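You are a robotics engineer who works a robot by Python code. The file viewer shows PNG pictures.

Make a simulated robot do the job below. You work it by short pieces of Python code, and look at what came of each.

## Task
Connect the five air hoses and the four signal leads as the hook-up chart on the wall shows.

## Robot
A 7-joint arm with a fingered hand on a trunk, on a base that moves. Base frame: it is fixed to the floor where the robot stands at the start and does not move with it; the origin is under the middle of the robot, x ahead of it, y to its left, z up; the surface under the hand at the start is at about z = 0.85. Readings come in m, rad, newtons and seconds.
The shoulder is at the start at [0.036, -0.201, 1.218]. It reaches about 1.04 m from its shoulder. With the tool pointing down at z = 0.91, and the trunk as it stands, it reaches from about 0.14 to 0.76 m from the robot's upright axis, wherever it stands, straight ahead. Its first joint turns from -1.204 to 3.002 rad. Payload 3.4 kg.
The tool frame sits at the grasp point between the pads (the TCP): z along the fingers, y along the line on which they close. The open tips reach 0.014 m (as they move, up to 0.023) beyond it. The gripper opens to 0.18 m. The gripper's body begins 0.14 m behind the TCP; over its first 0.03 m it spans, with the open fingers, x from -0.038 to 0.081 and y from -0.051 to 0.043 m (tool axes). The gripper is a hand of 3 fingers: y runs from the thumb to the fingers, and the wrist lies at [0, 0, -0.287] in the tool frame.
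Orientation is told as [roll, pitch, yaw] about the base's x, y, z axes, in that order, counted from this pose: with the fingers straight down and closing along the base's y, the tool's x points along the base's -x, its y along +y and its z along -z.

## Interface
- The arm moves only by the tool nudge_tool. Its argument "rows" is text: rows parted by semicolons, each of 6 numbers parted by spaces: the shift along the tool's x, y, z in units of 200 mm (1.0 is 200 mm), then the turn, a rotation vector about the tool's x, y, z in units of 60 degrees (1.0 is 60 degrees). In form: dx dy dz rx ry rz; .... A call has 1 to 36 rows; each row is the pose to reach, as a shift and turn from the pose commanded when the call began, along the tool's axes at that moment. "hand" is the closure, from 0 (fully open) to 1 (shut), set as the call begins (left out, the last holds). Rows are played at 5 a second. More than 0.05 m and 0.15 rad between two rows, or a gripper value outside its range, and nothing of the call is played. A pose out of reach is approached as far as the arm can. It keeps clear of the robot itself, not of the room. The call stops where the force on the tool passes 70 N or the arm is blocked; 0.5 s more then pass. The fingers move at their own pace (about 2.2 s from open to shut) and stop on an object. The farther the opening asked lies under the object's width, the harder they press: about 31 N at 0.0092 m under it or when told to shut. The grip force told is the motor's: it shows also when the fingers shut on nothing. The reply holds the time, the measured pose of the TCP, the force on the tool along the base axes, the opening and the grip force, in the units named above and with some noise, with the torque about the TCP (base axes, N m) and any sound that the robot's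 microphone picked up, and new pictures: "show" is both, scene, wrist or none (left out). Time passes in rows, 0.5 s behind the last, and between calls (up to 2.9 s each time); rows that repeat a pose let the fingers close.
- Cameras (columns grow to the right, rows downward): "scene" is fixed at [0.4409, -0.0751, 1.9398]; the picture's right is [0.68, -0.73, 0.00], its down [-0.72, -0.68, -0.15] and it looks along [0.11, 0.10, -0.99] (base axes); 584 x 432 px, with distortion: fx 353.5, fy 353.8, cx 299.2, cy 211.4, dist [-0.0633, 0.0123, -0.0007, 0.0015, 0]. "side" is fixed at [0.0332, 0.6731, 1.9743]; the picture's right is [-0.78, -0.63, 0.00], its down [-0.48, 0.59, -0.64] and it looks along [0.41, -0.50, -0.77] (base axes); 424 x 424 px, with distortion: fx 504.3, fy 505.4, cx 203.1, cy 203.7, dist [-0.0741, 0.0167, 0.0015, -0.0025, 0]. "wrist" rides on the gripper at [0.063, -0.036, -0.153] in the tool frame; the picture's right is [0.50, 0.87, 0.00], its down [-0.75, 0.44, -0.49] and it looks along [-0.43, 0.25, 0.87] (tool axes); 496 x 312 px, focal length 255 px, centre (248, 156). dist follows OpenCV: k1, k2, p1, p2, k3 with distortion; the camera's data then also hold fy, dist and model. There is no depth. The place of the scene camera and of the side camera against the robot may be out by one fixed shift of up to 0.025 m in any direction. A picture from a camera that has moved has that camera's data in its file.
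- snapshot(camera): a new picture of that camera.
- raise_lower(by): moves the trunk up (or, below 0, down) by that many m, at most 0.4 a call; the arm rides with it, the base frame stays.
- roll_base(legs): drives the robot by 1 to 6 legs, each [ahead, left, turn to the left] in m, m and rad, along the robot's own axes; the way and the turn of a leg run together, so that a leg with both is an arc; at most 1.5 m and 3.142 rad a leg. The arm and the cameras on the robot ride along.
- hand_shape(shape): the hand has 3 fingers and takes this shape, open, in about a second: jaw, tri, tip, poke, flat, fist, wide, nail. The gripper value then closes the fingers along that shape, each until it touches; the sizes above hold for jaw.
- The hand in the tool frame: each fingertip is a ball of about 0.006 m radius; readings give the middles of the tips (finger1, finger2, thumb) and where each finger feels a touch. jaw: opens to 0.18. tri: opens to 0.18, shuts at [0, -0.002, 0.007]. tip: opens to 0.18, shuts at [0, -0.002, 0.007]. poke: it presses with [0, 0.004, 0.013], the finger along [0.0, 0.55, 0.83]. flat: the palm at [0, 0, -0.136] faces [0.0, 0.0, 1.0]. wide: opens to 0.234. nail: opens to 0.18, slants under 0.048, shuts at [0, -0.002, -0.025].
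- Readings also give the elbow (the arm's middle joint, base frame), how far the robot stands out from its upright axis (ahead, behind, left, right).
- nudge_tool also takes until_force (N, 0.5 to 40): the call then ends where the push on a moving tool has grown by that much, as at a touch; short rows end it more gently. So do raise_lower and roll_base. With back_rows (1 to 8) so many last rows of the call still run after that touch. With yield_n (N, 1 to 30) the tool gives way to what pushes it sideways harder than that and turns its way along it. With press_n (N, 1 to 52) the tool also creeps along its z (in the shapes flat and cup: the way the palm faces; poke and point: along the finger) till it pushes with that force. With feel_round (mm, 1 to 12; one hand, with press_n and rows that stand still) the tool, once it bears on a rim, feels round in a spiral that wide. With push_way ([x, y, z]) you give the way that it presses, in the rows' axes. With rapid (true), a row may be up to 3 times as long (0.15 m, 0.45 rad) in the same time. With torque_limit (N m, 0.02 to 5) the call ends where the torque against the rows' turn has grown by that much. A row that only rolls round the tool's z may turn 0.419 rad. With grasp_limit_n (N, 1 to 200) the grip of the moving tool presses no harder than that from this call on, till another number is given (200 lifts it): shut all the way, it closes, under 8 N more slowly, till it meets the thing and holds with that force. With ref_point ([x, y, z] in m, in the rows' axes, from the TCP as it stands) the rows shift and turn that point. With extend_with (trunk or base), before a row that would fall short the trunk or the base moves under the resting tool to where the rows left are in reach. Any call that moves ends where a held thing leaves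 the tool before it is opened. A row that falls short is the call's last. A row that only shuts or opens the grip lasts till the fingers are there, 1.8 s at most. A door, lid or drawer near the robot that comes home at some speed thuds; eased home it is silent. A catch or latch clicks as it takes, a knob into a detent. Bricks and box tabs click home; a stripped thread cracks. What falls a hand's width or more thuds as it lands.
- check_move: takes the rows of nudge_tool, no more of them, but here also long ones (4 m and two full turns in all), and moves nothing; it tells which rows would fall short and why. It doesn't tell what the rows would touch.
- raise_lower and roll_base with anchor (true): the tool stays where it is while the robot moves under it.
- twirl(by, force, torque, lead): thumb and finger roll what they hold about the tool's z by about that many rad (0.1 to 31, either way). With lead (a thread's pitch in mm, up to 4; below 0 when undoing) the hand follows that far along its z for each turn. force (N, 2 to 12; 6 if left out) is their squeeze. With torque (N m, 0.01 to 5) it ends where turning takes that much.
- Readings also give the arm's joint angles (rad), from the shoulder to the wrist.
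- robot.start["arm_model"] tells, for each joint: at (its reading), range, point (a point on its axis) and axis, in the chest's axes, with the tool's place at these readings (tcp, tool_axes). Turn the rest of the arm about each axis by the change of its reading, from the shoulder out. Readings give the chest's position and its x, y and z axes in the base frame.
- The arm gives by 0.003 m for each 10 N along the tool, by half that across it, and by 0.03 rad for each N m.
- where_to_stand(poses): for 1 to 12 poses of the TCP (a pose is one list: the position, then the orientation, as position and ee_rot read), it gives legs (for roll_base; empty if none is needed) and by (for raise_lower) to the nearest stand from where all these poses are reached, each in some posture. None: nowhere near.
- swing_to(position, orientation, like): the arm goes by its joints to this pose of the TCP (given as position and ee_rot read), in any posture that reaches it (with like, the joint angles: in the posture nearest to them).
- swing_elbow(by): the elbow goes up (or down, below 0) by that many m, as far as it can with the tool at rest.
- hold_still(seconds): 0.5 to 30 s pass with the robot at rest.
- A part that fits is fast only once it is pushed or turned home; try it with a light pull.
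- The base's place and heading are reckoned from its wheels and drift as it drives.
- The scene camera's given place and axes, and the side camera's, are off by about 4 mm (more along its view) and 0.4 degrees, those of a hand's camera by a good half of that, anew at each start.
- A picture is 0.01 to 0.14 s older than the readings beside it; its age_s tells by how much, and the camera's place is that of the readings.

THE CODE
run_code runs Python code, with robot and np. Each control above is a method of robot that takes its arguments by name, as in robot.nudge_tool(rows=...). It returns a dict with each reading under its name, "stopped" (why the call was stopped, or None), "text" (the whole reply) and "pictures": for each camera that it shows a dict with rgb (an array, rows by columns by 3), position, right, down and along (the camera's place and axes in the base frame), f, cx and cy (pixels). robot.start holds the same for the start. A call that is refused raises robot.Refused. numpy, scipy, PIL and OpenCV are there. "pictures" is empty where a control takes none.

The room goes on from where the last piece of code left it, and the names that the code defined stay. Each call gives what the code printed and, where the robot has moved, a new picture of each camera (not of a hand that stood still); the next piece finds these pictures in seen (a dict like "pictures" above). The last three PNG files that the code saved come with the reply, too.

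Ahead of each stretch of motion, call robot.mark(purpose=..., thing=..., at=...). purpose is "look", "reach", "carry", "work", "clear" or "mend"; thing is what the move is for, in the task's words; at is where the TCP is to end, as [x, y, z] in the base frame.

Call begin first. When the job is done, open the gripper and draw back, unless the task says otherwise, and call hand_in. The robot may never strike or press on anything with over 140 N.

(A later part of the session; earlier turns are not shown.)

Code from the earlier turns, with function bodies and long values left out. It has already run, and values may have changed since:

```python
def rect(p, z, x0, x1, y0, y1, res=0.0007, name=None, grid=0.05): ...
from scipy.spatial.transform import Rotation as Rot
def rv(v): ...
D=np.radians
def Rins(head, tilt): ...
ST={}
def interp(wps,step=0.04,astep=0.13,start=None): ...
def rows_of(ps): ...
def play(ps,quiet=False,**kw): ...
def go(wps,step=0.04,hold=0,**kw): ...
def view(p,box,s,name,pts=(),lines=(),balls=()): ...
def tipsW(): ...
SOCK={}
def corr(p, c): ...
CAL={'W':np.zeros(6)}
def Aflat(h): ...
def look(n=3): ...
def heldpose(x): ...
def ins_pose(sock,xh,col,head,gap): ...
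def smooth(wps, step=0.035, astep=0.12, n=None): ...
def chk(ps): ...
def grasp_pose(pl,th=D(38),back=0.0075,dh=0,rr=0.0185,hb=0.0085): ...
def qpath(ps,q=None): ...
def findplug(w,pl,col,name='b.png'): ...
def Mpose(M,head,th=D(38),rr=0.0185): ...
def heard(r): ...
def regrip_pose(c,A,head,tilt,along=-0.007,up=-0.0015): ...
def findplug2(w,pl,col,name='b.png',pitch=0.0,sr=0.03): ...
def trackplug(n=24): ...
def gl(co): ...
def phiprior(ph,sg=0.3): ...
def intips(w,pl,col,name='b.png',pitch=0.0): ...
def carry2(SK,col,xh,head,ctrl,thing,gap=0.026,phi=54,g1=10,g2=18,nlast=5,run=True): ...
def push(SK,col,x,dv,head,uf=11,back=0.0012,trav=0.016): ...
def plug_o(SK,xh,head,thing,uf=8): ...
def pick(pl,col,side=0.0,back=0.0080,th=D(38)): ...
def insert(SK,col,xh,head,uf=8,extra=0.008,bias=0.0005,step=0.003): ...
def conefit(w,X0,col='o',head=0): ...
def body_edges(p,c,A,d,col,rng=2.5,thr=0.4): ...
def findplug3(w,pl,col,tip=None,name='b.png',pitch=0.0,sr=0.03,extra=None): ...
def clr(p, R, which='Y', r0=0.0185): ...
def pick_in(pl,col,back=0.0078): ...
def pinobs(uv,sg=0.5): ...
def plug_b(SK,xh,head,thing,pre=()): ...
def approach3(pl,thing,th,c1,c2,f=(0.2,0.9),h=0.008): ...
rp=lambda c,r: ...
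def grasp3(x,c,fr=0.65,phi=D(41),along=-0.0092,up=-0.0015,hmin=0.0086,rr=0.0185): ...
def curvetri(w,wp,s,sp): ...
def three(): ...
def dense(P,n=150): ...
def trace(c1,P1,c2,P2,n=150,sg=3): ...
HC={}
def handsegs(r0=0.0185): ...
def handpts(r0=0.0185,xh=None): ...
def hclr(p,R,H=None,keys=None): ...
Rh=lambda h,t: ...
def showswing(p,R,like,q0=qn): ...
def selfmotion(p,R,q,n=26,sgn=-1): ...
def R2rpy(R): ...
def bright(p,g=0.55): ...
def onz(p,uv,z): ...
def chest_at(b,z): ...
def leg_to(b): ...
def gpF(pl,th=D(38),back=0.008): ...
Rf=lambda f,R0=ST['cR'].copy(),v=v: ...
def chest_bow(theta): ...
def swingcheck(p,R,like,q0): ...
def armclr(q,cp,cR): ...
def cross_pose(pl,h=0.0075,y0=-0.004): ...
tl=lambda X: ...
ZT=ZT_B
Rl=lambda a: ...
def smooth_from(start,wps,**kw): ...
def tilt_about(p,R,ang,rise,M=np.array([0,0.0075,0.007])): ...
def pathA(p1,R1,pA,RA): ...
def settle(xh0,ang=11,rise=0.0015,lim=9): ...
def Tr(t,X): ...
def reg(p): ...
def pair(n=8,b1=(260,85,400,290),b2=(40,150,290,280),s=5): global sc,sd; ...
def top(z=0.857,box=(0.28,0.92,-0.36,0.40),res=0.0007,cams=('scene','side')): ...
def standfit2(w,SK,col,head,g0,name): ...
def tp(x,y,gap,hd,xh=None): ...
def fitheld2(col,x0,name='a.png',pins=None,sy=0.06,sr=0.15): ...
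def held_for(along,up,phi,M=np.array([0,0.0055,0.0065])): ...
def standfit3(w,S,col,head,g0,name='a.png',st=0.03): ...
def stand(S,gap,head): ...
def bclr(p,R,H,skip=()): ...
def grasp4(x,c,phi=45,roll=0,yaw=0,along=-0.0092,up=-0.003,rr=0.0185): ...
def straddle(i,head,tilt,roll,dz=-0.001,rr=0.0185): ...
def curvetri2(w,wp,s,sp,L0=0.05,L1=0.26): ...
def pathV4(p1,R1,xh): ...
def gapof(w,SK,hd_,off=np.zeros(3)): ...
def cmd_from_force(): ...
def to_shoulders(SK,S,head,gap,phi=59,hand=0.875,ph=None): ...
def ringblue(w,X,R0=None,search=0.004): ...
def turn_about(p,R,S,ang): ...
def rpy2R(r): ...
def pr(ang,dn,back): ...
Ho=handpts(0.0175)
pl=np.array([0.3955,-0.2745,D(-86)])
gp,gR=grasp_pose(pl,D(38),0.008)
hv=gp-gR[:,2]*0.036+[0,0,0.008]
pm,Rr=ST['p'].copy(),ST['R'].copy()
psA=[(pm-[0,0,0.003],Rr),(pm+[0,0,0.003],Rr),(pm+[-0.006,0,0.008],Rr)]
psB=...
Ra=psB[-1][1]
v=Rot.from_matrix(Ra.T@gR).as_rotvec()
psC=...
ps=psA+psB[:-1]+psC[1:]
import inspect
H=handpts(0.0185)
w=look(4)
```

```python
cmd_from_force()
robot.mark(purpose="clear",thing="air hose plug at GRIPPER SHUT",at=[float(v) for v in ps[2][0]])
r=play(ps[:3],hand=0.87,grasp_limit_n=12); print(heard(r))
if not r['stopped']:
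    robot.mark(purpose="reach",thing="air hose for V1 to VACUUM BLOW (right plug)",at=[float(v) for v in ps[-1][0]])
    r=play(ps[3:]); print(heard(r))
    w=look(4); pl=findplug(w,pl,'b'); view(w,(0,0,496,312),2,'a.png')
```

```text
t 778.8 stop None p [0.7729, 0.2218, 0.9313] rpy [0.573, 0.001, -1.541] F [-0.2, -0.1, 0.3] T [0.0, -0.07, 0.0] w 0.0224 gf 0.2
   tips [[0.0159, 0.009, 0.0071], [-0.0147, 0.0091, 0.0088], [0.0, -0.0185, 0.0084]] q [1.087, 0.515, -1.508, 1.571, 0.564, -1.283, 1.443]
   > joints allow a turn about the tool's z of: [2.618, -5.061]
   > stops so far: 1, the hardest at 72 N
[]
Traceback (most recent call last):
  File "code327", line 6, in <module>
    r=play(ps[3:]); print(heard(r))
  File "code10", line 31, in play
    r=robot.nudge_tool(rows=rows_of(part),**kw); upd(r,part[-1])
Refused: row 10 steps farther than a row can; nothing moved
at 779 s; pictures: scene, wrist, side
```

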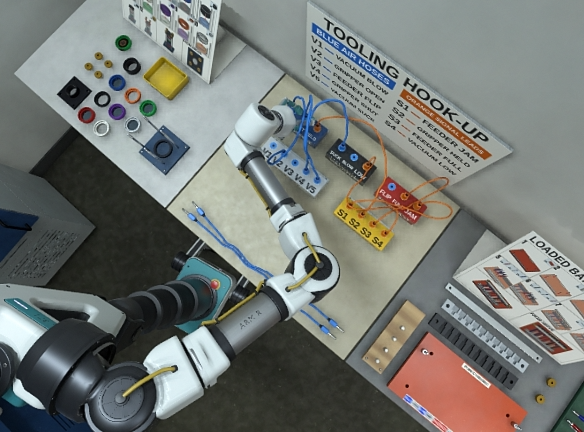

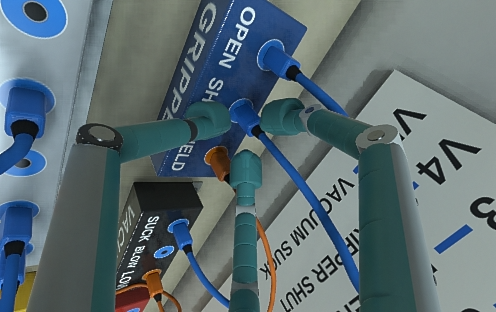

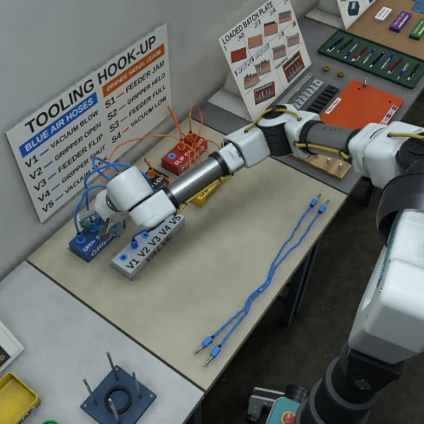

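```python
w=look(2); print(ST['p'])
ps2=interp([(p,R) for p,R in ps[3:]],step=0.04,astep=0.135)
print(len(ps2),max(np.linalg.norm(Rot.from_matrix(a[1].T@b[1]).as_rotvec()) for a,b in zip(ps2,ps2[1:])))
robot.mark(purpose="reach",thing="air hose for V1 to VACUUM BLOW (right plug)",at=[float(v) for v in ps[-1][0]])
r=play(ps2); print(heard(r))
w=look(4); pl=findplug(w,pl,'b'); view(w,(0,0,496,312),2,'a.png')
```

```text
[0.77288363 0.2200332  0.93186699]
27 0.1134138412575811
t 784.8 stop None p [0.3944, -0.2453, 0.903] rpy [-0.659, 0.0, 0.073] F [0.2, -0.6, -0.8] T [0.01, -0.02, -0.01] w 0.0224 gf 0.0
   tips [[0.0159, 0.009, 0.0071], [-0.0147, 0.0091, 0.0088], [0.0, -0.0185, 0.0084]] q [1.042, 1.381, -1.977, 2.419, 0.66, -1.761, -0.099]
   > joints allow a turn about the tool's z of: [3.142, -2.967]
   > stops so far: 1, the hardest at 72 N
[]
plug [ 0.3947 -0.2681 -1.4922] deg -85.5 n 96 rms 0.23
at 785 s; pictures: scene, wrist, side, b.png, a.png
```

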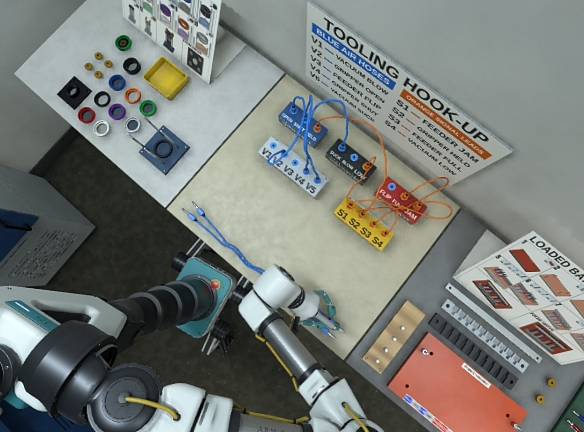

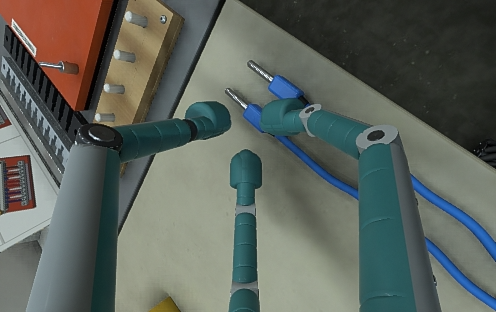

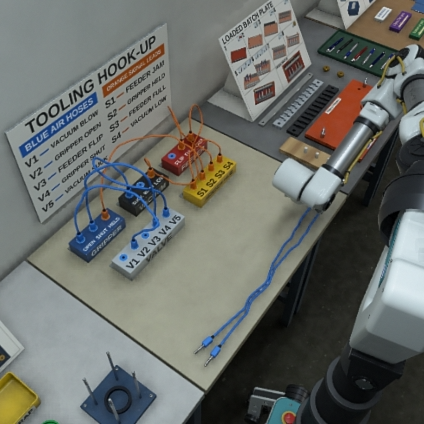

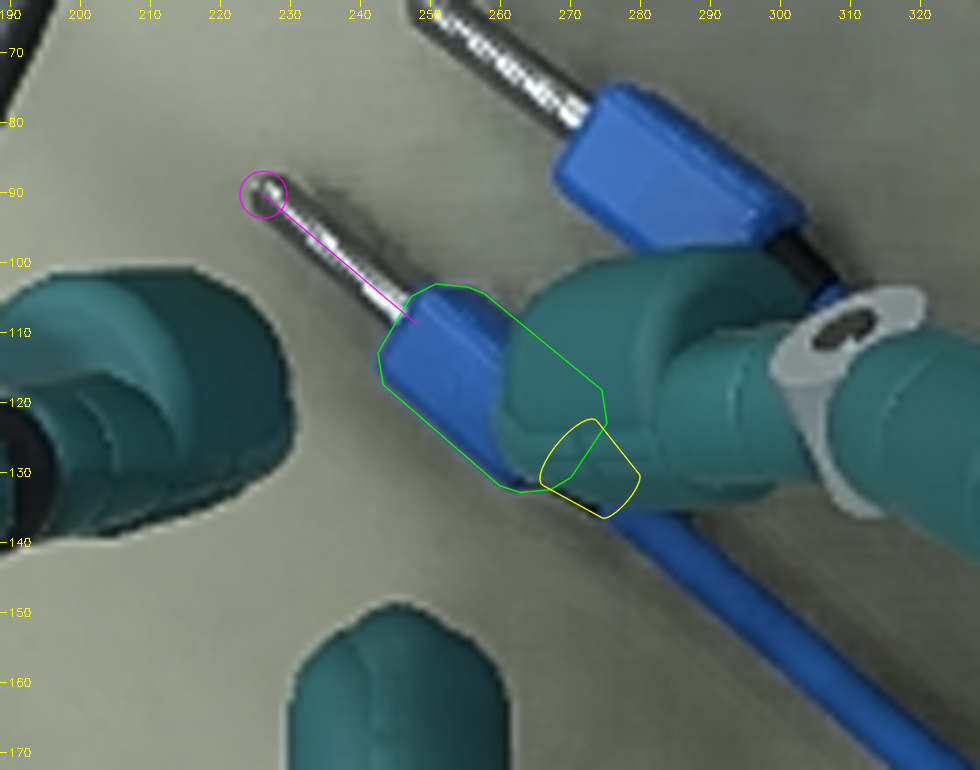

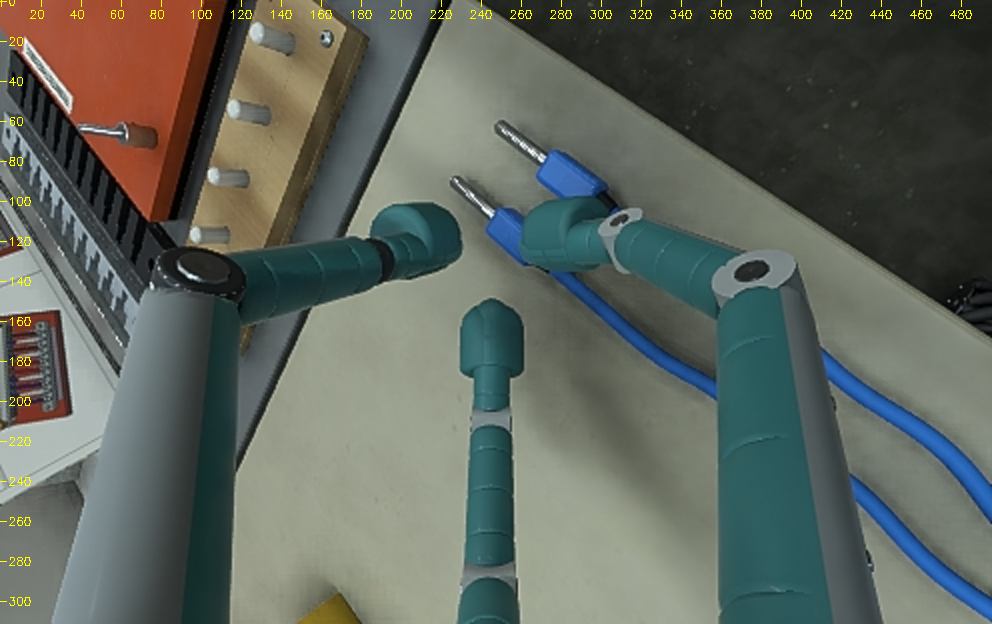

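```python
pl5=findplug(w,np.array([0.364,-0.265,D(-86)]),'b',name='b.png')
gp,gR=grasp_pose(pl,D(38),0.008)
H=handpts(0.0185); X=gp+H[0][:,:3]@gR.T
c5=np.r_[pl5[:2],ZT+0.007]; A5=Aflat(pl5[2]); q=np.abs((X-c5)@A5)-np.array([0.013,0.007,0.007]); d=np.linalg.norm(np.maximum(q,0),axis=1)-H[0][:,3]; print('nbr clr',d.min(),H[1][d.argmin()])
xe=held_for(-0.008,0.0,50)
p1,R1=tilt_about(gp,gR,D(11),0.0015)
for hd in (0,8,14,20,26):
    pe,Re=ins_pose(SOCK['BLOW'],xe,'b',D(hd),0.013); Hh=handpts(0.012,xe)
    print(hd,pe.round(3),{k:v for k,v in hclr(pe,Re,Hh).items() if v[0]<30},bclr(pe,Re,Hh))
    pe,Re=ins_pose(SOCK['BLOW'],xe,'b',D(hd),-0.030)
    print('   in',{k:v for k,v in hclr(pe,Re,Hh).items() if v[0]<30},bclr(pe,Re,Hh))
for k in HC: print(k,HC[k][::max(1,len(HC[k])//10)].round(3).tolist())
pair()
```

```text
plug [ 0.3635 -0.2635 -1.5037] deg -86.2 n 128 rms 0.23
nbr clr -0.009611921932454904 f1b
0 [0.799 0.028 0.955] {'h2': (4, 'cam'), 'o3': (24, 'f2b'), 'h3': (-6, 'cam')} {'K': (11, 'pin')}
   in {'h2': (-10, 'cam'), 'o3': (12, 'f2m'), 'h3': (-12, 'cam')} {'K': (-4, 'plug'), 'LOW': (6, 'f2b'), 'SUCK': (6, 'f1b')}
8 [0.799 0.027 0.955] {'h2': (16, 'f1b'), 'o3': (23, 'f2b'), 'h3': (15, 'cam')} {'K': (11, 'pin')}
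   in {'h2': (-3, 'cam'), 'o3': (9, 'f2m'), 'h3': (9, 'cam')} {'K': (-4, 'plug'), 'LOW': (6, 'f2b'), 'SUCK': (6, 'f1b')}
14 [0.799 0.026 0.955] {'h2': (17, 'f1b'), 'o4': (26, 'f2p'), 'o3': (23, 'f2b')} {'K': (11, 'pin')}
   in {'h2': (10, 'cam'), 'o3': (7, 'f2m'), 'h3': (25, 'cam')} {'K': (-4, 'plug'), 'LOW': (7, 'f2b'), 'SUCK': (7, 'f1b')}
20 [0.799 0.025 0.955] {'h2': (18, 'f1b'), 'o4': (21, 'f2p'), 'o3': (23, 'f2b')} {'K': (11, 'pin')}
   in {'h2': (15, 'f1b'), 'o3': (6, 'f2m')} {'K': (-4, 'plug'), 'LOW': (8, 'f2b'), 'SUCK': (8, 'f1b')}
26 [0.799 0.025 0.955] {'h2': (20, 'f1b'), 'o4': (16, 'f2p'), 'o3': (24, 'f2b')} {'K': (11, 'pin')}
   in {'h2': (16, 'f1b'), 'o3': (5, 'f2m')} {'K': (-4, 'plug'), 'LOW': (9, 'f2b'), 'SUCK': (9, 'f1b')}
h1 [[0.789, 0.27, 0.936], [0.79, 0.262, 0.98], [0.785, 0.243, 1.02], [0.774, 0.218, 1.056], [0.746, 0.185, 1.058], [0.706, 0.164, 1.056], [0.664, 0.153, 1.048], [0.626, 0.155, 1.025], [0.598, 0.173, 1.007], [0.628, 0.187, 0.978], [0.654, 0.192, 0.942]]
h2 [[0.805, 0.076, 0.932], [0.816, 0.082, 0.975], [0.83, 0.1, 1.014], [0.837, 0.125, 1.051], [0.818, 0.157, 1.073], [0.777, 0.172, 1.074], [0.736, 0.163, 1.061], [0.7, 0.139, 1.05], [0.675, 0.107, 1.035], [0.672, 0.079, 1.0], [0.671, 0.066, 0.957]]
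o4 [[0.687, -0.109, 0.929], [0.704, -0.109, 0.971], [0.736, -0.099, 1.001], [0.777, -0.087, 1.014], [0.811, -0.059, 1.018], [0.84, -0.024, 1.018], [0.861, 0.016, 1.017], [0.868, 0.057, 1.003], [0.846, 0.095, 1.008], [0.835, 0.129, 0.981], [0.81, 0.161, 0.962]]
o3 [[0.812, -0.021, 0.923], [0.83, -0.026, 0.924], [0.802, -0.031, 0.894], [0.758, -0.033, 0.892], [0.714, -0.037, 0.902], [0.682, -0.062, 0.909], [0.699, -0.101, 0.91], [0.733, -0.132, 0.913], [0.757, -0.162, 0.934], [0.733, -0.19, 0.954], [0.697, -0.197, 0.933]]
o2 [[0.684, -0.065, 0.925], [0.714, -0.087, 0.944], [0.744, -0.12, 0.938], [0.766, -0.158, 0.936], [0.787, -0.193, 0.917], [0.805, -0.232, 0.907], [0.825, -0.271, 0.915], [0.851, -0.296, 0.93], [0.861, -0.277, 0.967], [0.844, -0.237, 0.972], [0.826, -0.215, 0.942]]
o1 [[0.69, -0.152, 0.926], [0.721, -0.157, 0.95], [0.761, -0.171, 0.935], [0.795, -0.188, 0.912], [0.832, -0.203, 0.893], [0.874, -0.218, 0.894], [0.911, -0.234, 0.913], [0.919, -0.223, 0.954], [0.898, -0.2, 0.985], [0.862, -0.179, 0.991], [0.829, -0.169, 0.962]]
h3 [[0.794, 0.222, 0.932], [0.796, 0.219, 0.977], [0.795, 0.213, 1.022], [0.792, 0.205, 1.066], [0.772, 0.183, 1.099], [0.741, 0.159, 1.12], [0.704, 0.135, 1.12], [0.677, 0.116, 1.091], [0.672, 0.105, 1.048], [0.672, 0.099, 1.004], [0.672, 0.1, 0.959]]
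at 785 s; pictures: a.png, b.png
```

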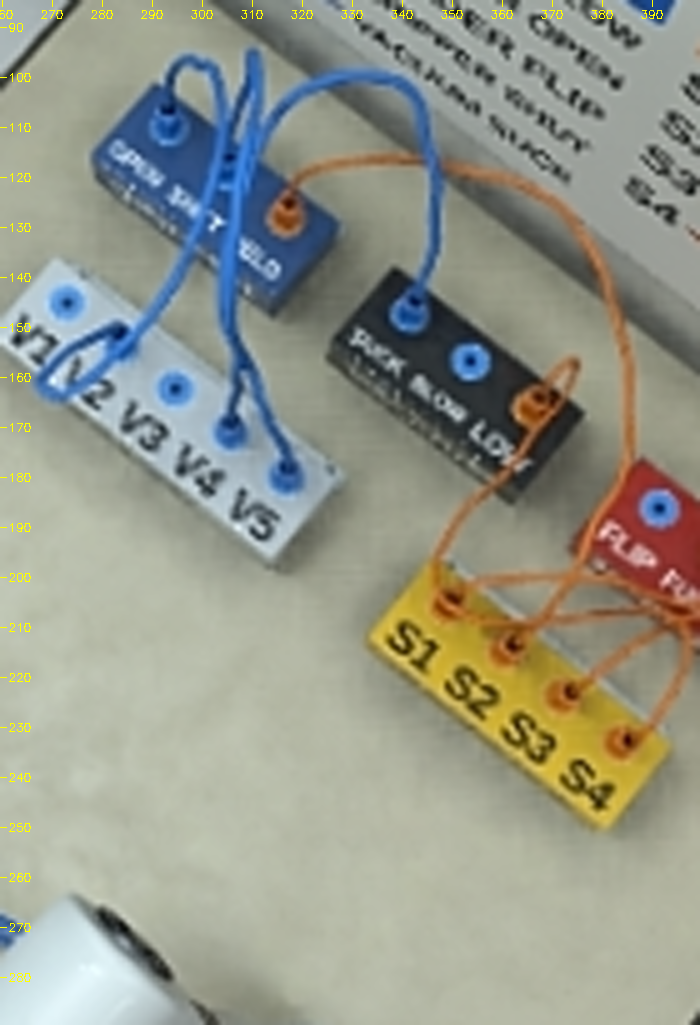

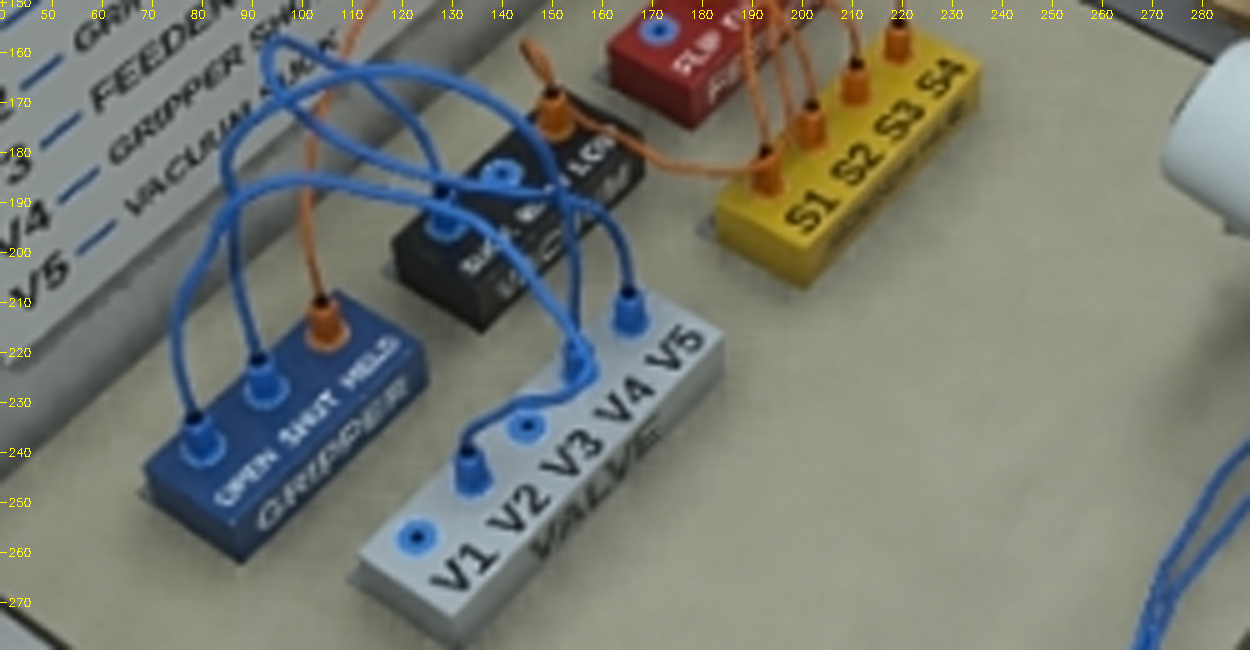

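```python
import linecache,re
keys=sorted([k for k in linecache.cache if re.match(r'code\d+$',k)],key=lambda k:int(k[4:]))
print(len(keys),keys[:5],keys[-5:])
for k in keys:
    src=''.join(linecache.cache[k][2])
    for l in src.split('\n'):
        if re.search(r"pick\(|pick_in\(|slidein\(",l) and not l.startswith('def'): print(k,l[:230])
for nm in ('PL','PLUG','PLUGS','P0'):
    if nm in globals(): print(nm,globals()[nm])
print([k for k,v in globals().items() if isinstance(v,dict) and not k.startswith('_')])
```

```text
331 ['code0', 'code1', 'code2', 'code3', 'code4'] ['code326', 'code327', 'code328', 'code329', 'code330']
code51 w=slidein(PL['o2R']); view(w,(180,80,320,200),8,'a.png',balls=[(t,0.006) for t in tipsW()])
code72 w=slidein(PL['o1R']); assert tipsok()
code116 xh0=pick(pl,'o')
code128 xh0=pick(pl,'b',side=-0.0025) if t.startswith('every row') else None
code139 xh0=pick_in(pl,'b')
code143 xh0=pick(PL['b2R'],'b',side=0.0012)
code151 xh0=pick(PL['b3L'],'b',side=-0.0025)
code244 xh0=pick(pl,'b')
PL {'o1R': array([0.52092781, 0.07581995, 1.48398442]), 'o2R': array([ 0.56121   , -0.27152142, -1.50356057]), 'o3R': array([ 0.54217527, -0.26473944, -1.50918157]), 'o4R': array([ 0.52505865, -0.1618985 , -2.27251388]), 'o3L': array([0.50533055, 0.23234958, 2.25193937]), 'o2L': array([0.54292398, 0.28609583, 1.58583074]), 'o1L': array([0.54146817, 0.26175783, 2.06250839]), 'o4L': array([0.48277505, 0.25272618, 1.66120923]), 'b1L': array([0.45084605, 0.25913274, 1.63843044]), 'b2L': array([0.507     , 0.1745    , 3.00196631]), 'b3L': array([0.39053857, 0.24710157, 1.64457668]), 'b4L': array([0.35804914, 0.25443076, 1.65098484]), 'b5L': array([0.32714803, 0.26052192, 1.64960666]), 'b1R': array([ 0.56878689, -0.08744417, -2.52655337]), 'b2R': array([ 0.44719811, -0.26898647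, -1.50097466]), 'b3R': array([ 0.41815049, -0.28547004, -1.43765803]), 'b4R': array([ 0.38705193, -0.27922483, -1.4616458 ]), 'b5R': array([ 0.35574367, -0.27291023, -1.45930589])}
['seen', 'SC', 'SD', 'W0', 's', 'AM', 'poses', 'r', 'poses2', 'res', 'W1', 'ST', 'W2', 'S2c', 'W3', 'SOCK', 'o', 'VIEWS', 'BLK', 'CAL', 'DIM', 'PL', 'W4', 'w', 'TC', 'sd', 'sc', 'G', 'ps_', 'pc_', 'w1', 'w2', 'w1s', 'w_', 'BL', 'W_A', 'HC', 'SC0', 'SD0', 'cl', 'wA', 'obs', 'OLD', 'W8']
at 785 s; pictures: none, as the robot has not moved
```

```python
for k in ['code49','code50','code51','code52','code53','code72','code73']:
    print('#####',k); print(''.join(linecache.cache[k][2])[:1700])
p0=robot.start['pictures']['side'] if 'side' in robot.start['pictures'] else None
print(robot.start['pictures'].keys())
if p0 is not None: rect(reg(corr(p0,CAL['SD'])),0.857,0.28,0.66,-0.36,0.40,res=0.0007,name='a.png')
w=look(10); view(w,(170,50,330,200),7,'b.png')
```

```text
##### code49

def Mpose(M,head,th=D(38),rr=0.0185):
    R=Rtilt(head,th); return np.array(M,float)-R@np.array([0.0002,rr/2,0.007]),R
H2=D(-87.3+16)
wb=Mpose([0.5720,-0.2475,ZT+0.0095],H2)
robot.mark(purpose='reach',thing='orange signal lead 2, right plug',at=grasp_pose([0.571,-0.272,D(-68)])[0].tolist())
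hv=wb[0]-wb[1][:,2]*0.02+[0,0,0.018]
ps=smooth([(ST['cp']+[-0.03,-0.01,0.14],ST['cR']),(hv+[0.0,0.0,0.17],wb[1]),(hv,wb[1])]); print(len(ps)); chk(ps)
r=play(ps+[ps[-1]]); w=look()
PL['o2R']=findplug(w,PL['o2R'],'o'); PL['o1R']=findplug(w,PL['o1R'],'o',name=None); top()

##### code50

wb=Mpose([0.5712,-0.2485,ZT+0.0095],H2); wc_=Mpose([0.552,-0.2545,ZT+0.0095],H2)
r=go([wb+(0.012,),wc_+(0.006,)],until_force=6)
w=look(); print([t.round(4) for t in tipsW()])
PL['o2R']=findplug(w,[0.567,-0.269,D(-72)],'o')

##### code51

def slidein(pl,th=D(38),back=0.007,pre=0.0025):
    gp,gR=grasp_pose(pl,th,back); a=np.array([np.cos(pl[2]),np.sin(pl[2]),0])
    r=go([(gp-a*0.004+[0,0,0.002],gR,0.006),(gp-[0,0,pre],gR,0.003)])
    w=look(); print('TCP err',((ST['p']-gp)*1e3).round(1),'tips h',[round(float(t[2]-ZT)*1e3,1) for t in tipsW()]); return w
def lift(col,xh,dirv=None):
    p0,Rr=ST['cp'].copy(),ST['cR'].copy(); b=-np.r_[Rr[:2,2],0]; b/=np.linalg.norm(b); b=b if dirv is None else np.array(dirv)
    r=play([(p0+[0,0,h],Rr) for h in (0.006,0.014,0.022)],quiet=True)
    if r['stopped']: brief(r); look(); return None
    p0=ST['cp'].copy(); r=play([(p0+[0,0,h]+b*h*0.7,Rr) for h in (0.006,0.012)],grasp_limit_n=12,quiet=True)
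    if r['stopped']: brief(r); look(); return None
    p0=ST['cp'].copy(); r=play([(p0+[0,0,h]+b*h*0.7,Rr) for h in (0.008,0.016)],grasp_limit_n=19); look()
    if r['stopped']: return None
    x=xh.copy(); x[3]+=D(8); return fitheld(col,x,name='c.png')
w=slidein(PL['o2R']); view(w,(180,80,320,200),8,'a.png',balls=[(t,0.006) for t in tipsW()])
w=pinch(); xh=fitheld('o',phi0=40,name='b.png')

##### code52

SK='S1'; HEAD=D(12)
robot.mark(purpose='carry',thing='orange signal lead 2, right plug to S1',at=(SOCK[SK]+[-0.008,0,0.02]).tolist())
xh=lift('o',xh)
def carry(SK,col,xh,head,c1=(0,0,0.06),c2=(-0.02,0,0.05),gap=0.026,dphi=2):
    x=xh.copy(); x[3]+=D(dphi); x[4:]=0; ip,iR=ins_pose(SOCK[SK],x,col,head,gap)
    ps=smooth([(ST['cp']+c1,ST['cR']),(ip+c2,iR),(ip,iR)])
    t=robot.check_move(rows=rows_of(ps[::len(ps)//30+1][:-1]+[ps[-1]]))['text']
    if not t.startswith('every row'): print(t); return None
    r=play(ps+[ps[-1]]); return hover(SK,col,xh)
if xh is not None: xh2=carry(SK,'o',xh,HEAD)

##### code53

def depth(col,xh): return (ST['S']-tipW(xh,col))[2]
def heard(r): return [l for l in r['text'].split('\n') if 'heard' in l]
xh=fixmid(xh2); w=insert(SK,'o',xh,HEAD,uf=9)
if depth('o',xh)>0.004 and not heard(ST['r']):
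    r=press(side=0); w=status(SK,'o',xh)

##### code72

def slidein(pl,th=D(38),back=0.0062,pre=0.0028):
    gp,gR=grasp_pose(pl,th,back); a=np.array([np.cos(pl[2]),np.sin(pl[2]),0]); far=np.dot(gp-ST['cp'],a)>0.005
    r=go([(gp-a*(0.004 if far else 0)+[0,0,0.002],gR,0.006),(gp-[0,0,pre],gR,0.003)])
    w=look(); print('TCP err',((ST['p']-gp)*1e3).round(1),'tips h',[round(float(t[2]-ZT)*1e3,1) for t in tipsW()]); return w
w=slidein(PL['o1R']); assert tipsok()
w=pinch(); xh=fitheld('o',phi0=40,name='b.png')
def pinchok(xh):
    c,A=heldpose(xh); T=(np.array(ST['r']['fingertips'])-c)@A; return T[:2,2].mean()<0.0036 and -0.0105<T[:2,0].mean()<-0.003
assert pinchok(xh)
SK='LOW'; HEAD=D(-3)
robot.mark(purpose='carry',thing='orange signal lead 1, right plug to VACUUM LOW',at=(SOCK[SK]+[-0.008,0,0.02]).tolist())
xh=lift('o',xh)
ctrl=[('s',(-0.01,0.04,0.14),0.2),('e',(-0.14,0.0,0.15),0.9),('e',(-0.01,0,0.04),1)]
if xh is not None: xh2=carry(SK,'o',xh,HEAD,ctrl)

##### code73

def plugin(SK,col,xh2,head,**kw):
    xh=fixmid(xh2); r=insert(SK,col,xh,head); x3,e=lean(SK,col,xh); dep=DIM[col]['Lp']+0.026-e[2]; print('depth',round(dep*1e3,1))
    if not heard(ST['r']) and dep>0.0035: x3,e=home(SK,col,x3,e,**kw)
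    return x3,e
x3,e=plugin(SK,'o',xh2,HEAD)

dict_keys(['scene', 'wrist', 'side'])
at 785 s; pictures: a.png, b.png
```

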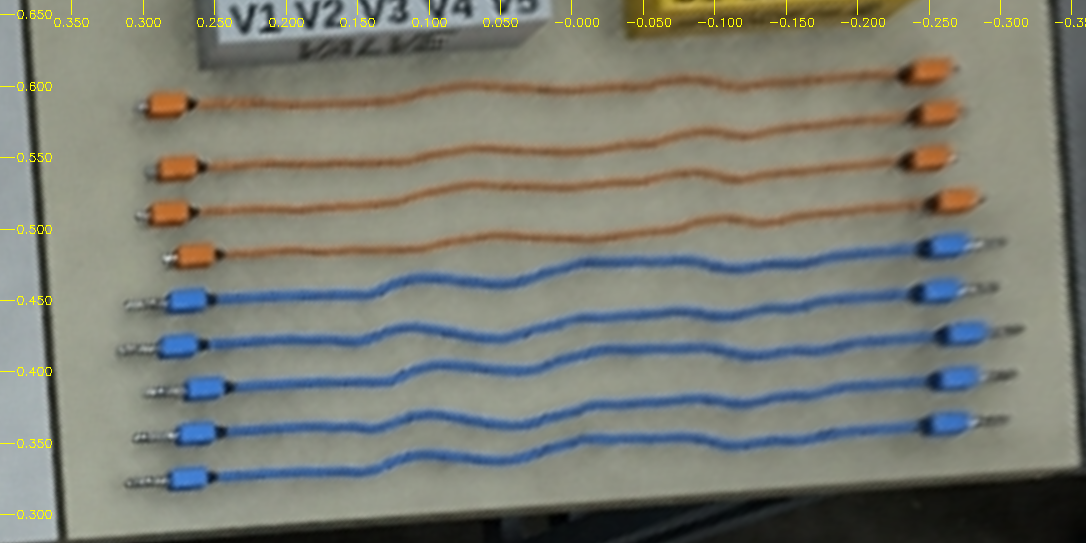

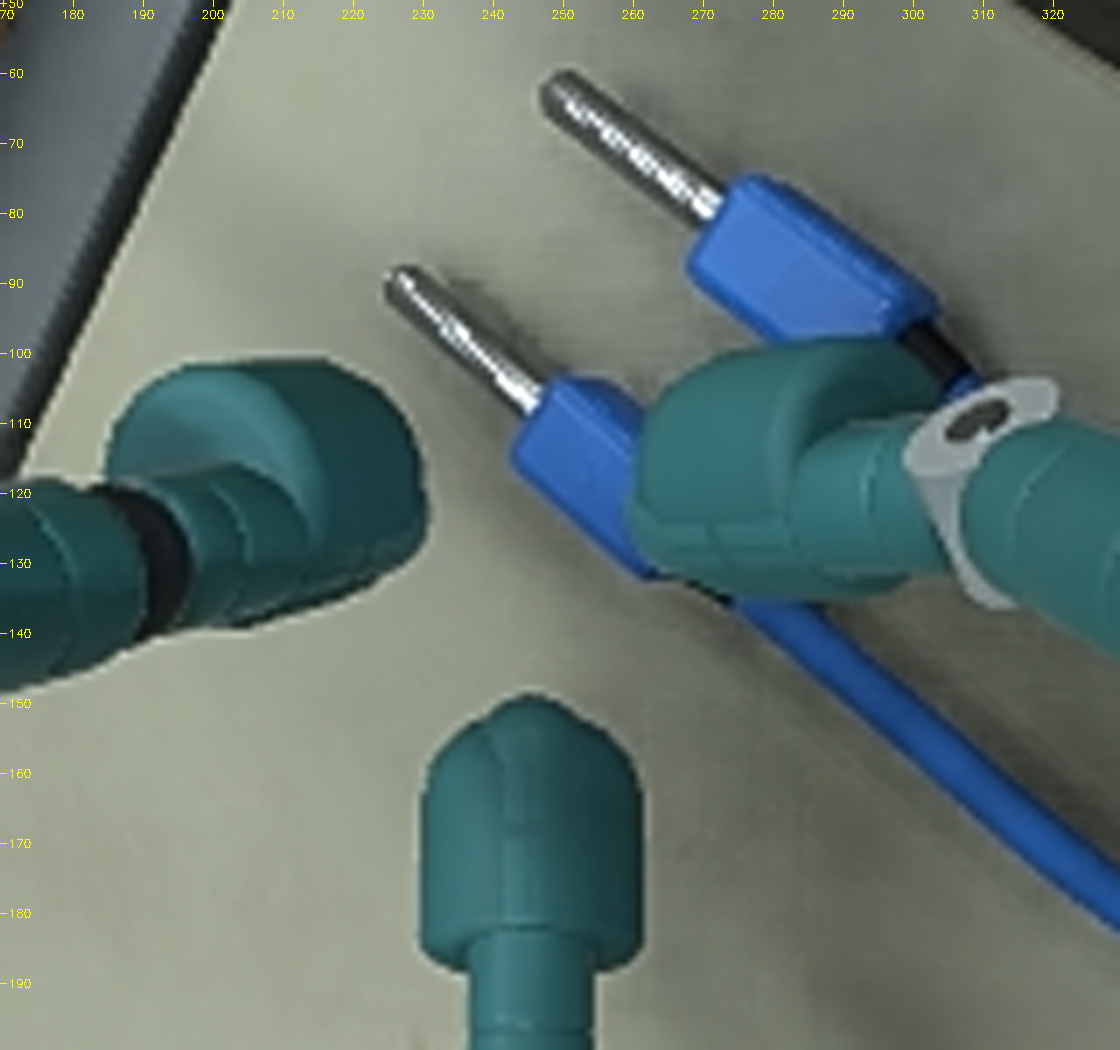

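```python
def plugclr(p,R,pl_,H):
    X=p+H[0][:,:3]@R.T; c=np.r_[pl_[:2],ZT+0.007]; A=Aflat(pl_[2]); Y=(X-c)@A
    q=np.abs(Y)-np.array([0.013,0.007,0.007])+0.0027; d=np.linalg.norm(np.maximum(q,0),axis=1)-0.0027
    for s in np.r_[np.arange(-0.08,-0.013,0.002),np.arange(0.014,0.0415,0.002)]:
        rr=0.003 if (s>0 or s<-0.0212) else np.interp(s,[-0.0212,-0.013],[0.0033,0.0049]); dz=np.interp(s,[-0.08,-0.03],[-0.003,0])
        d=np.minimum(d,np.linalg.norm(Y-[s,0,dz],axis=1)-rr)
    d=d-H[0][:,3]; return round(d.min()*1e3,1),str(H[1][d.argmin()])
a4=np.array([np.cos(pl[2]),np.sin(pl[2]),0]); n4=np.array([-a4[1],a4[0],0]); c4=np.r_[pl[:2],ZT]
H=handpts(0.0185)
for dh in (0,-12,-18,-24):
  for al in (-0.012,-0.018,-0.024):
    best=None
    for sd_ in np.arange(-0.002,0.0101,0.0005):
        p,R=Mpose(c4+a4*al+n4*sd_+[0,0,0.0095],pl[2]+D(dh)); o=(plugclr(p,R,pl,H),plugclr(p,R,pl5,H))
        if best is None or min(o)[0]>best[0]: best=(min(o)[0],round(sd_,4),o)
    print(dh,al,best)
print(a4,n4)
```

```text
0 -0.012 (np.float64(-4.7), np.float64(0.0075), ((np.float64(-4.3), 'f1d'), (np.float64(-4.7), 'f1b')))
0 -0.018 (np.float64(-2.3), np.float64(0.0085), ((np.float64(-2.3), 'f1d'), (np.float64(-1.9), 'f1b')))
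0 -0.024 (np.float64(-1.7), np.float64(0.009), ((np.float64(-1.7), 'f1d'), (np.float64(-1.4), 'f1b')))
-12 -0.012 (np.float64(-1.5), np.float64(0.006), ((np.float64(-1.5), 'f1d'), (np.float64(-1.5), 'f1b')))
-12 -0.018 (np.float64(-0.6), np.float64(0.007), ((np.float64(-0.6), 'f1d'), (np.float64(-0.4), 'f1b')))
-12 -0.024 (np.float64(-0.4), np.float64(0.007), ((np.float64(-0.1), 'f1d'), (np.float64(-0.4), 'f1b')))
-18 -0.012 (np.float64(-0.4), np.float64(0.005), ((np.float64(0.0), 'f1d'), (np.float64(-0.4), 'f1b')))
-18 -0.018 (np.float64(0.3), np.float64(0.006), ((np.float64(0.3), 'f1d'), (np.float64(0.5), 'f1b')))
-18 -0.024 (np.float64(0.4), np.float64(0.006), ((np.float64(0.4), 'f1d'), (np.float64(0.6), 'f1b')))
-24 -0.012 (np.float64(0.7), np.float64(0.004), ((np.float64(0.7), 'f1d'), (np.float64(0.7), 'f1b')))
-24 -0.018 (np.float64(1.0), np.float64(0.0045), ((np.float64(1.0), 'f1b'), (np.float64(1.2), 'f1b')))
-24 -0.024 (np.float64(1.0), np.float64(0.0045), ((np.float64(1.0), 'f1b'), (np.float64(1.3), 'f1b')))
[ 0.07853524 -0.99691134  0.        ] [0.99691134 0.07853524 0.        ]
at 785 s; pictures: none, as the robot has not moved
```

```python
wb=Mpose(c4+a4*-0.0135+n4*0.0047+[0,0,0.0097],pl[2]+D(-22)); wc2=Mpose(c4+a4*-0.0125+n4*0.0155+[0,0,0.0097],pl[2]+D(-17))
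print(plugclr(*wb,pl,H),plugclr(*wb,pl5,H),plugclr(*wc2,pl5,H))
ps=smooth([(wb[0]+[0,0,0.035],wb[1]),(wb[0]+[0,0,0.015],wb[1])],step=0.012)+interp([wb+(0.005,),wc2+(0.004,)],start=(wb[0]+[0,0,0.015],wb[1]))
print(len(ps),robot.check_move(rows=rows_of(ps))['text'][:80])
robot.mark(purpose="reach",thing="air hose for V1 to VACUUM BLOW (right plug)",at=wc2[0].tolist())
r=play(ps+[ps[-1]],until_force=6)
w=look(5); print('tips h',[round(float(t[2]-ZT)*1e3,1) for t in tipsW()])
view(w,(170,50,330,200),7,'a.png')
pl_old=pl.copy(); pl=findplug(w,np.r_[(c4+n4*0.005)[:2],pl[2]+D(-12)],'b')
```

```text
(np.float64(0.5), 'f1d') (np.float64(0.7), 'f1b') (np.float64(9.2), 'f1b')
11 every row is in reach
fingertips at the last pose, as now bent (base frame): [[0
t 787.6 stop None p [0.4086, -0.2566, 0.8707] rpy [-0.663, 0.005, -0.224] F [-0.5, -0.4, -0.6] T [0.01, -0.01, 0.01] w 0.0221 gf 0.0
   tips [[0.0159, 0.009, 0.0071], [-0.0147, 0.0091, 0.0088], [0.0, -0.0185, 0.0084]] q [1.037, 1.307, -1.885, 2.215, 0.908, -1.703, 0.03]
   > joints allow a turn about the tool's z of: [2.967, -3.142]
   > stops so far: 1, the hardest at 72 N
tips h [9.0, 7.4, 24.8]
blob [ 0.4066 -0.2675  0.8576]
plug [ 0.4063 -0.2671 -1.3981] deg -80.1 n 140 rms 0.32
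at 788 s; pictures: scene, wrist, side, a.png, b.png
```

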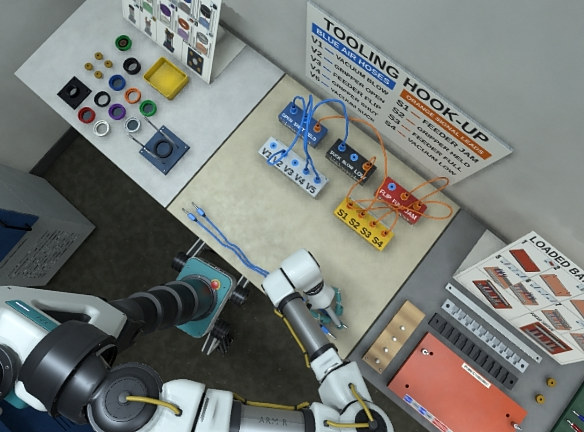

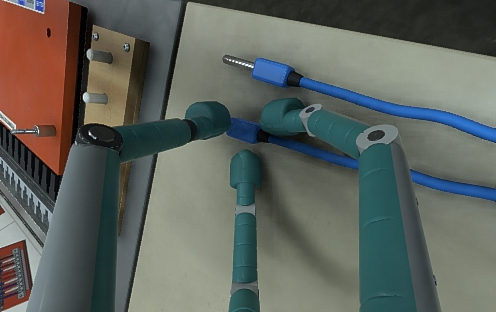

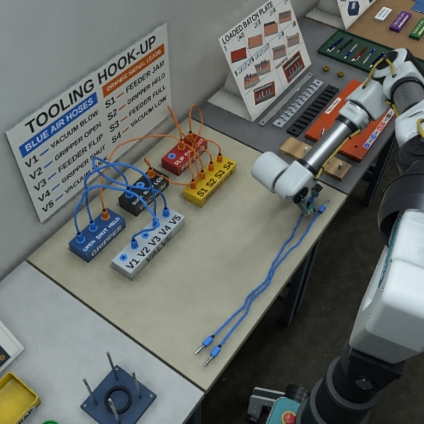

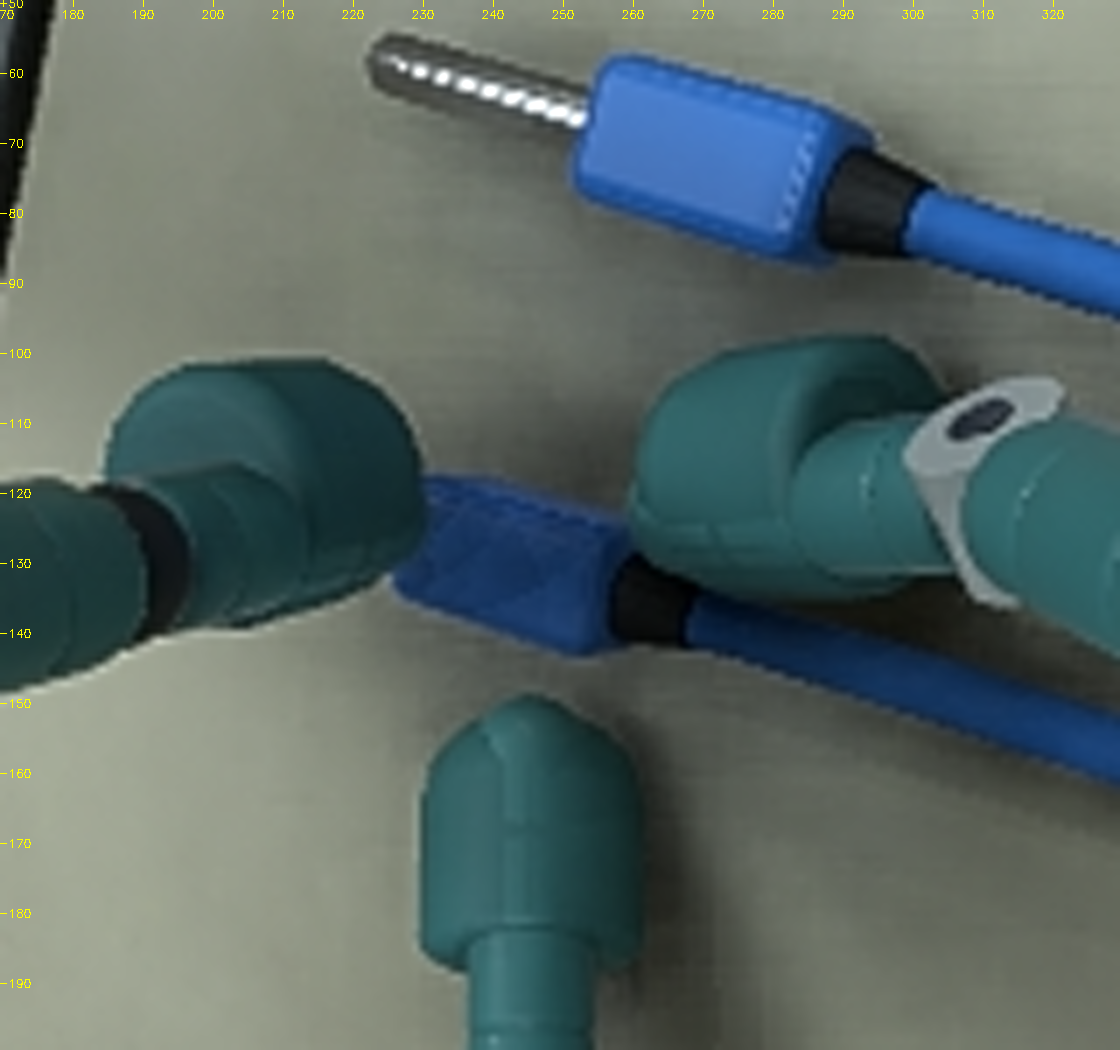

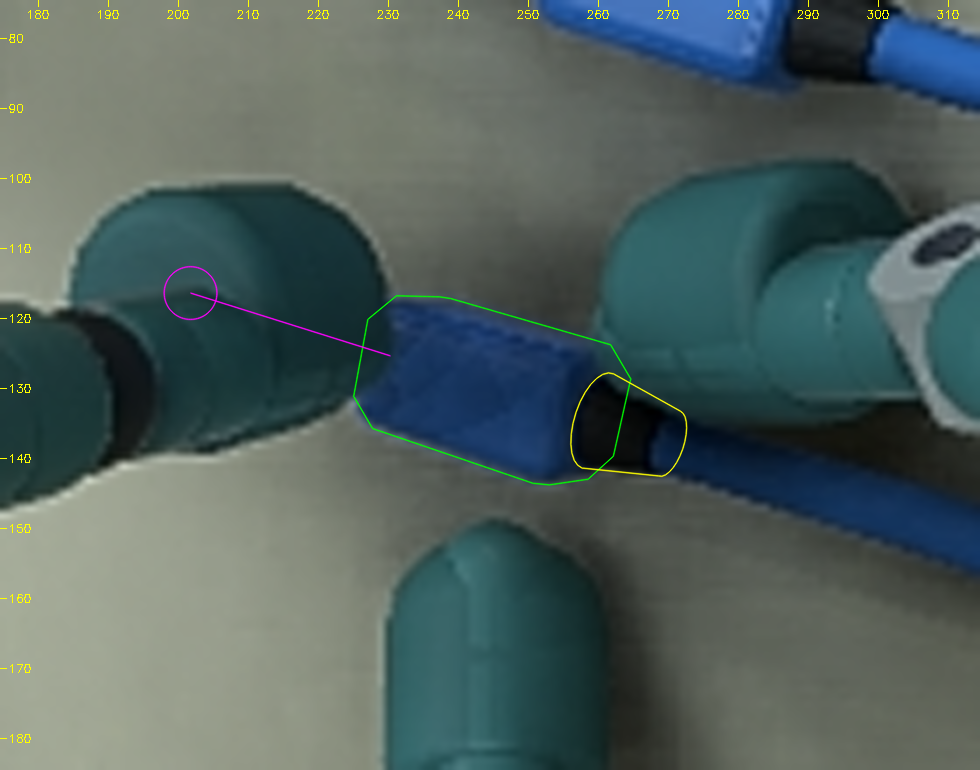

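```python
pl=findplug(w,pl+[0,-0.002,0],'b',name='b.png'); pl5=findplug(w,pl5,'b',name='c.png')
gp,gR=grasp_pose(pl,D(38),0.008); print(gp,ST['p'],plugclr(gp,gR,pl,H),plugclr(gp,gR,pl5,H))
for p,R in interp([(gp,gR)],0.002,0.05): print(plugclr(p,R,pl,H),plugclr(p,R,pl5,H))
xe=held_for(-0.008,0.0,51); HEAD=D(18)
def pathB(p1,R1,xh,HEAD=D(18),gap=0.013):
    pe,Re=ins_pose(SOCK['BLOW'],xh,'b',HEAD,gap); v=Rot.from_matrix(R1.T@Re).as_rotvec(); Rf_=lambda f:R1@rv(v*f)
    return smooth_from((p1,R1),[(p1+[0.004,0.006,0.06],Rf_(0.08)),(np.array([0.52,-0.215,1.0]),Rf_(0.45)),(np.array([0.60,-0.07,1.0]),Rf_(0.9)),(np.array([0.69,0.0,0.985]),Re),(pe+[-0.03,-0.008,0.006],Re),(pe,Re)],step=0.033)
p1,R1=tilt_about(gp,gR,D(11),0.0015); ps=pathB(p1,R1,xe); Q=qpath(ps); Hh=handpts(0.012,xe); c,A=heldpose(xe)
for (p,R),(q,e,m,el) in zip(ps,Q):
    Pw=p+Hh[0][:,:3]@R.T
    print(p.round(3),'hose dir',(-R@A[:,0]).round(2),'low',round((Pw[:,2]-Hh[0][:,3]).min()-ZT,3),'d',round(np.linalg.norm(p[:2]-[0.356,0.26]),3),q.round(2),round(e,4),min(hclr(p,R,H=Hh).values()),bclr(p,R,Hh))
```

```text
plug [ 0.4063 -0.2671 -1.3981] deg -80.1 n 140 rms 0.32
plug [ 0.3632 -0.2621 -1.4963] deg -85.7 n 184 rms 0.33
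[ 0.40517103 -0.25961557  0.87031094] [ 0.40857187 -0.25654226  0.87065928] (np.float64(2.8), 'f1d') (np.float64(-5.7), 'f1b')
(np.float64(0.6), 'f1d') (np.float64(7.6), 'f1b')
(np.float64(1.0), 'f1d') (np.float64(5.8), 'f1b')
(np.float64(1.0), 'f1d') (np.float64(3.6), 'f1b')
(np.float64(1.1), 'f1d') (np.float64(1.5), 'f1b')
(np.float64(1.4), 'f1d') (np.float64(-0.5), 'f1b')
(np.float64(1.8), 'f1d') (np.float64(-2.4), 'f1b')
(np.float64(2.3), 'f1d') (np.float64(-4.2), 'f1b')
(np.float64(2.8), 'f1d') (np.float64(-5.7), 'f1b')
[ 0.408 -0.255  0.887] hose dir [-0.14  0.99  0.07] low 0.015 d 0.518 [ 0.98  1.26 -2.04  2.31  0.55 -1.85 -0.06] 0.0 (235, 'f2p') {}
[ 0.421 -0.248  0.908] hose dir [-0.08  0.99  0.15] low 0.035 d 0.512 [ 1.02  1.33 -1.97  2.36  0.59 -1.81 -0.05] 0.0 (219, 'f2p') {}
[ 0.434 -0.24   0.922] hose dir [-0.03  0.97  0.22] low 0.049 d 0.506 [ 1.04  1.38 -1.89  2.39  0.65 -1.77 -0.03] 0.0 (205, 'f2p') {}
[ 0.449 -0.23   0.934] hose dir [0.02 0.95 0.31] low 0.057 d 0.499 [ 1.06  1.41 -1.83  2.4   0.7  -1.72  0.  ] 0.0 (194, 'f2p') {}
[ 0.463 -0.219  0.944] hose dir [0.07 0.92 0.39] low 0.063 d 0.491 [ 1.07  1.44 -1.76  2.41  0.76 -1.66  0.04] 0.0 (183, 'f2p') {}
[ 0.478 -0.208  0.953] hose dir [0.11 0.88 0.47] low 0.068 d 0.483 [ 1.08  1.46 -1.71  2.4   0.81 -1.6   0.08] 0.0 (174, 'f2p') {}
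[ 0.494 -0.195  0.96 ] hose dir [0.14 0.83 0.54] low 0.072 d 0.475 [ 1.09  1.48 -1.66  2.4   0.85 -1.54  0.13] 0.0 (165, 'f2m') {}
[ 0.509 -0.181  0.966] hose dir [0.16 0.77 0.62] low 0.075 d 0.467 [ 1.09  1.49 -1.61  2.39  0.88 -1.48  0.18] 0.0 (151, 'f2b') {}
[ 0.526 -0.167  0.972] hose dir [0.18 0.71 0.69] low 0.077 d 0.459 [ 1.09  1.5  -1.58  2.37  0.9  -1.41  0.24] 0.0 (136, 'f2b') {}
[ 0.543 -0.151  0.976] hose dir [0.18 0.63 0.75] low 0.079 d 0.452 [ 1.09  1.5  -1.55  2.36  0.91 -1.34  0.32] 0.0 (122, 'f2b') {}
[ 0.56  -0.135  0.98 ] hose dir [0.18 0.56 0.81] low 0.08 d 0.444 [ 1.08  1.49 -1.53  2.34  0.9  -1.27  0.39] 0.0 (108, 'f2b') {}
[ 0.579 -0.117  0.982] hose dir [0.18 0.47 0.86] low 0.08 d 0.438 [ 1.07  1.48 -1.51  2.32  0.89 -1.2   0.48] 0.0 (90, 'f2b') {}
[ 0.599 -0.099  0.984] hose dir [0.16 0.39 0.91] low 0.08 d 0.433 [ 1.05  1.46 -1.5   2.29  0.85 -1.13  0.58] 0.0 (72, 'f2b') {}
[ 0.622 -0.079  0.984] hose dir [0.14 0.3  0.94] low 0.08 d 0.431 [ 1.03  1.42 -1.49  2.26  0.8  -1.07  0.69] 0.0 (56, 'f2b') {}
[ 0.647 -0.058  0.983] hose dir [0.11 0.22 0.97] low 0.078 d 0.43 [ 1.01  1.38 -1.47  2.21  0.74 -1.01  0.81] 0.0 (31, 'pin') {}
[ 0.672 -0.038  0.981] hose dir [0.08 0.14 0.99] low 0.075 d 0.434 [ 0.99  1.33 -1.46  2.16  0.67 -0.96  0.91] 0.0 (19, 'pin') {'S1': (15, 'pin')}
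[ 0.698 -0.019  0.977] hose dir [0.05 0.09 1.  ] low 0.071 d 0.442 [ 0.97  1.26 -1.44  2.09  0.62 -0.92  0.99] 0.0 (22, 'pin') {}
[ 0.726 -0.003  0.972] hose dir [0.02 0.04 1.  ] low 0.066 d 0.453 [ 0.96  1.2  -1.43  2.01  0.59 -0.89  1.04] 0.0 (34, 'pin') {}
[0.754 0.011 0.965] hose dir [0.01 0.01 1.  ] low 0.06 d 0.47 [ 0.96  1.13 -1.41  1.92  0.58 -0.87  1.05] 0.0 (45, 'f2p') {}
[0.784 0.022 0.958] hose dir [0. 0. 1.] low 0.053 d 0.49 [ 0.97  1.06 -1.41  1.81  0.6  -0.84  1.03] 0.0 (27, 'f2b') {'K': (14, 'pin')}
[0.799 0.026 0.955] hose dir [-0.  0.  1.] low 0.05 d 0.501 [ 0.98  1.02 -1.4   1.75  0.62 -0.83  1.  ] 0.0 (18, 'f1b') {'K': (11, 'pin')}
at 788 s; pictures: b.png, c.png
```

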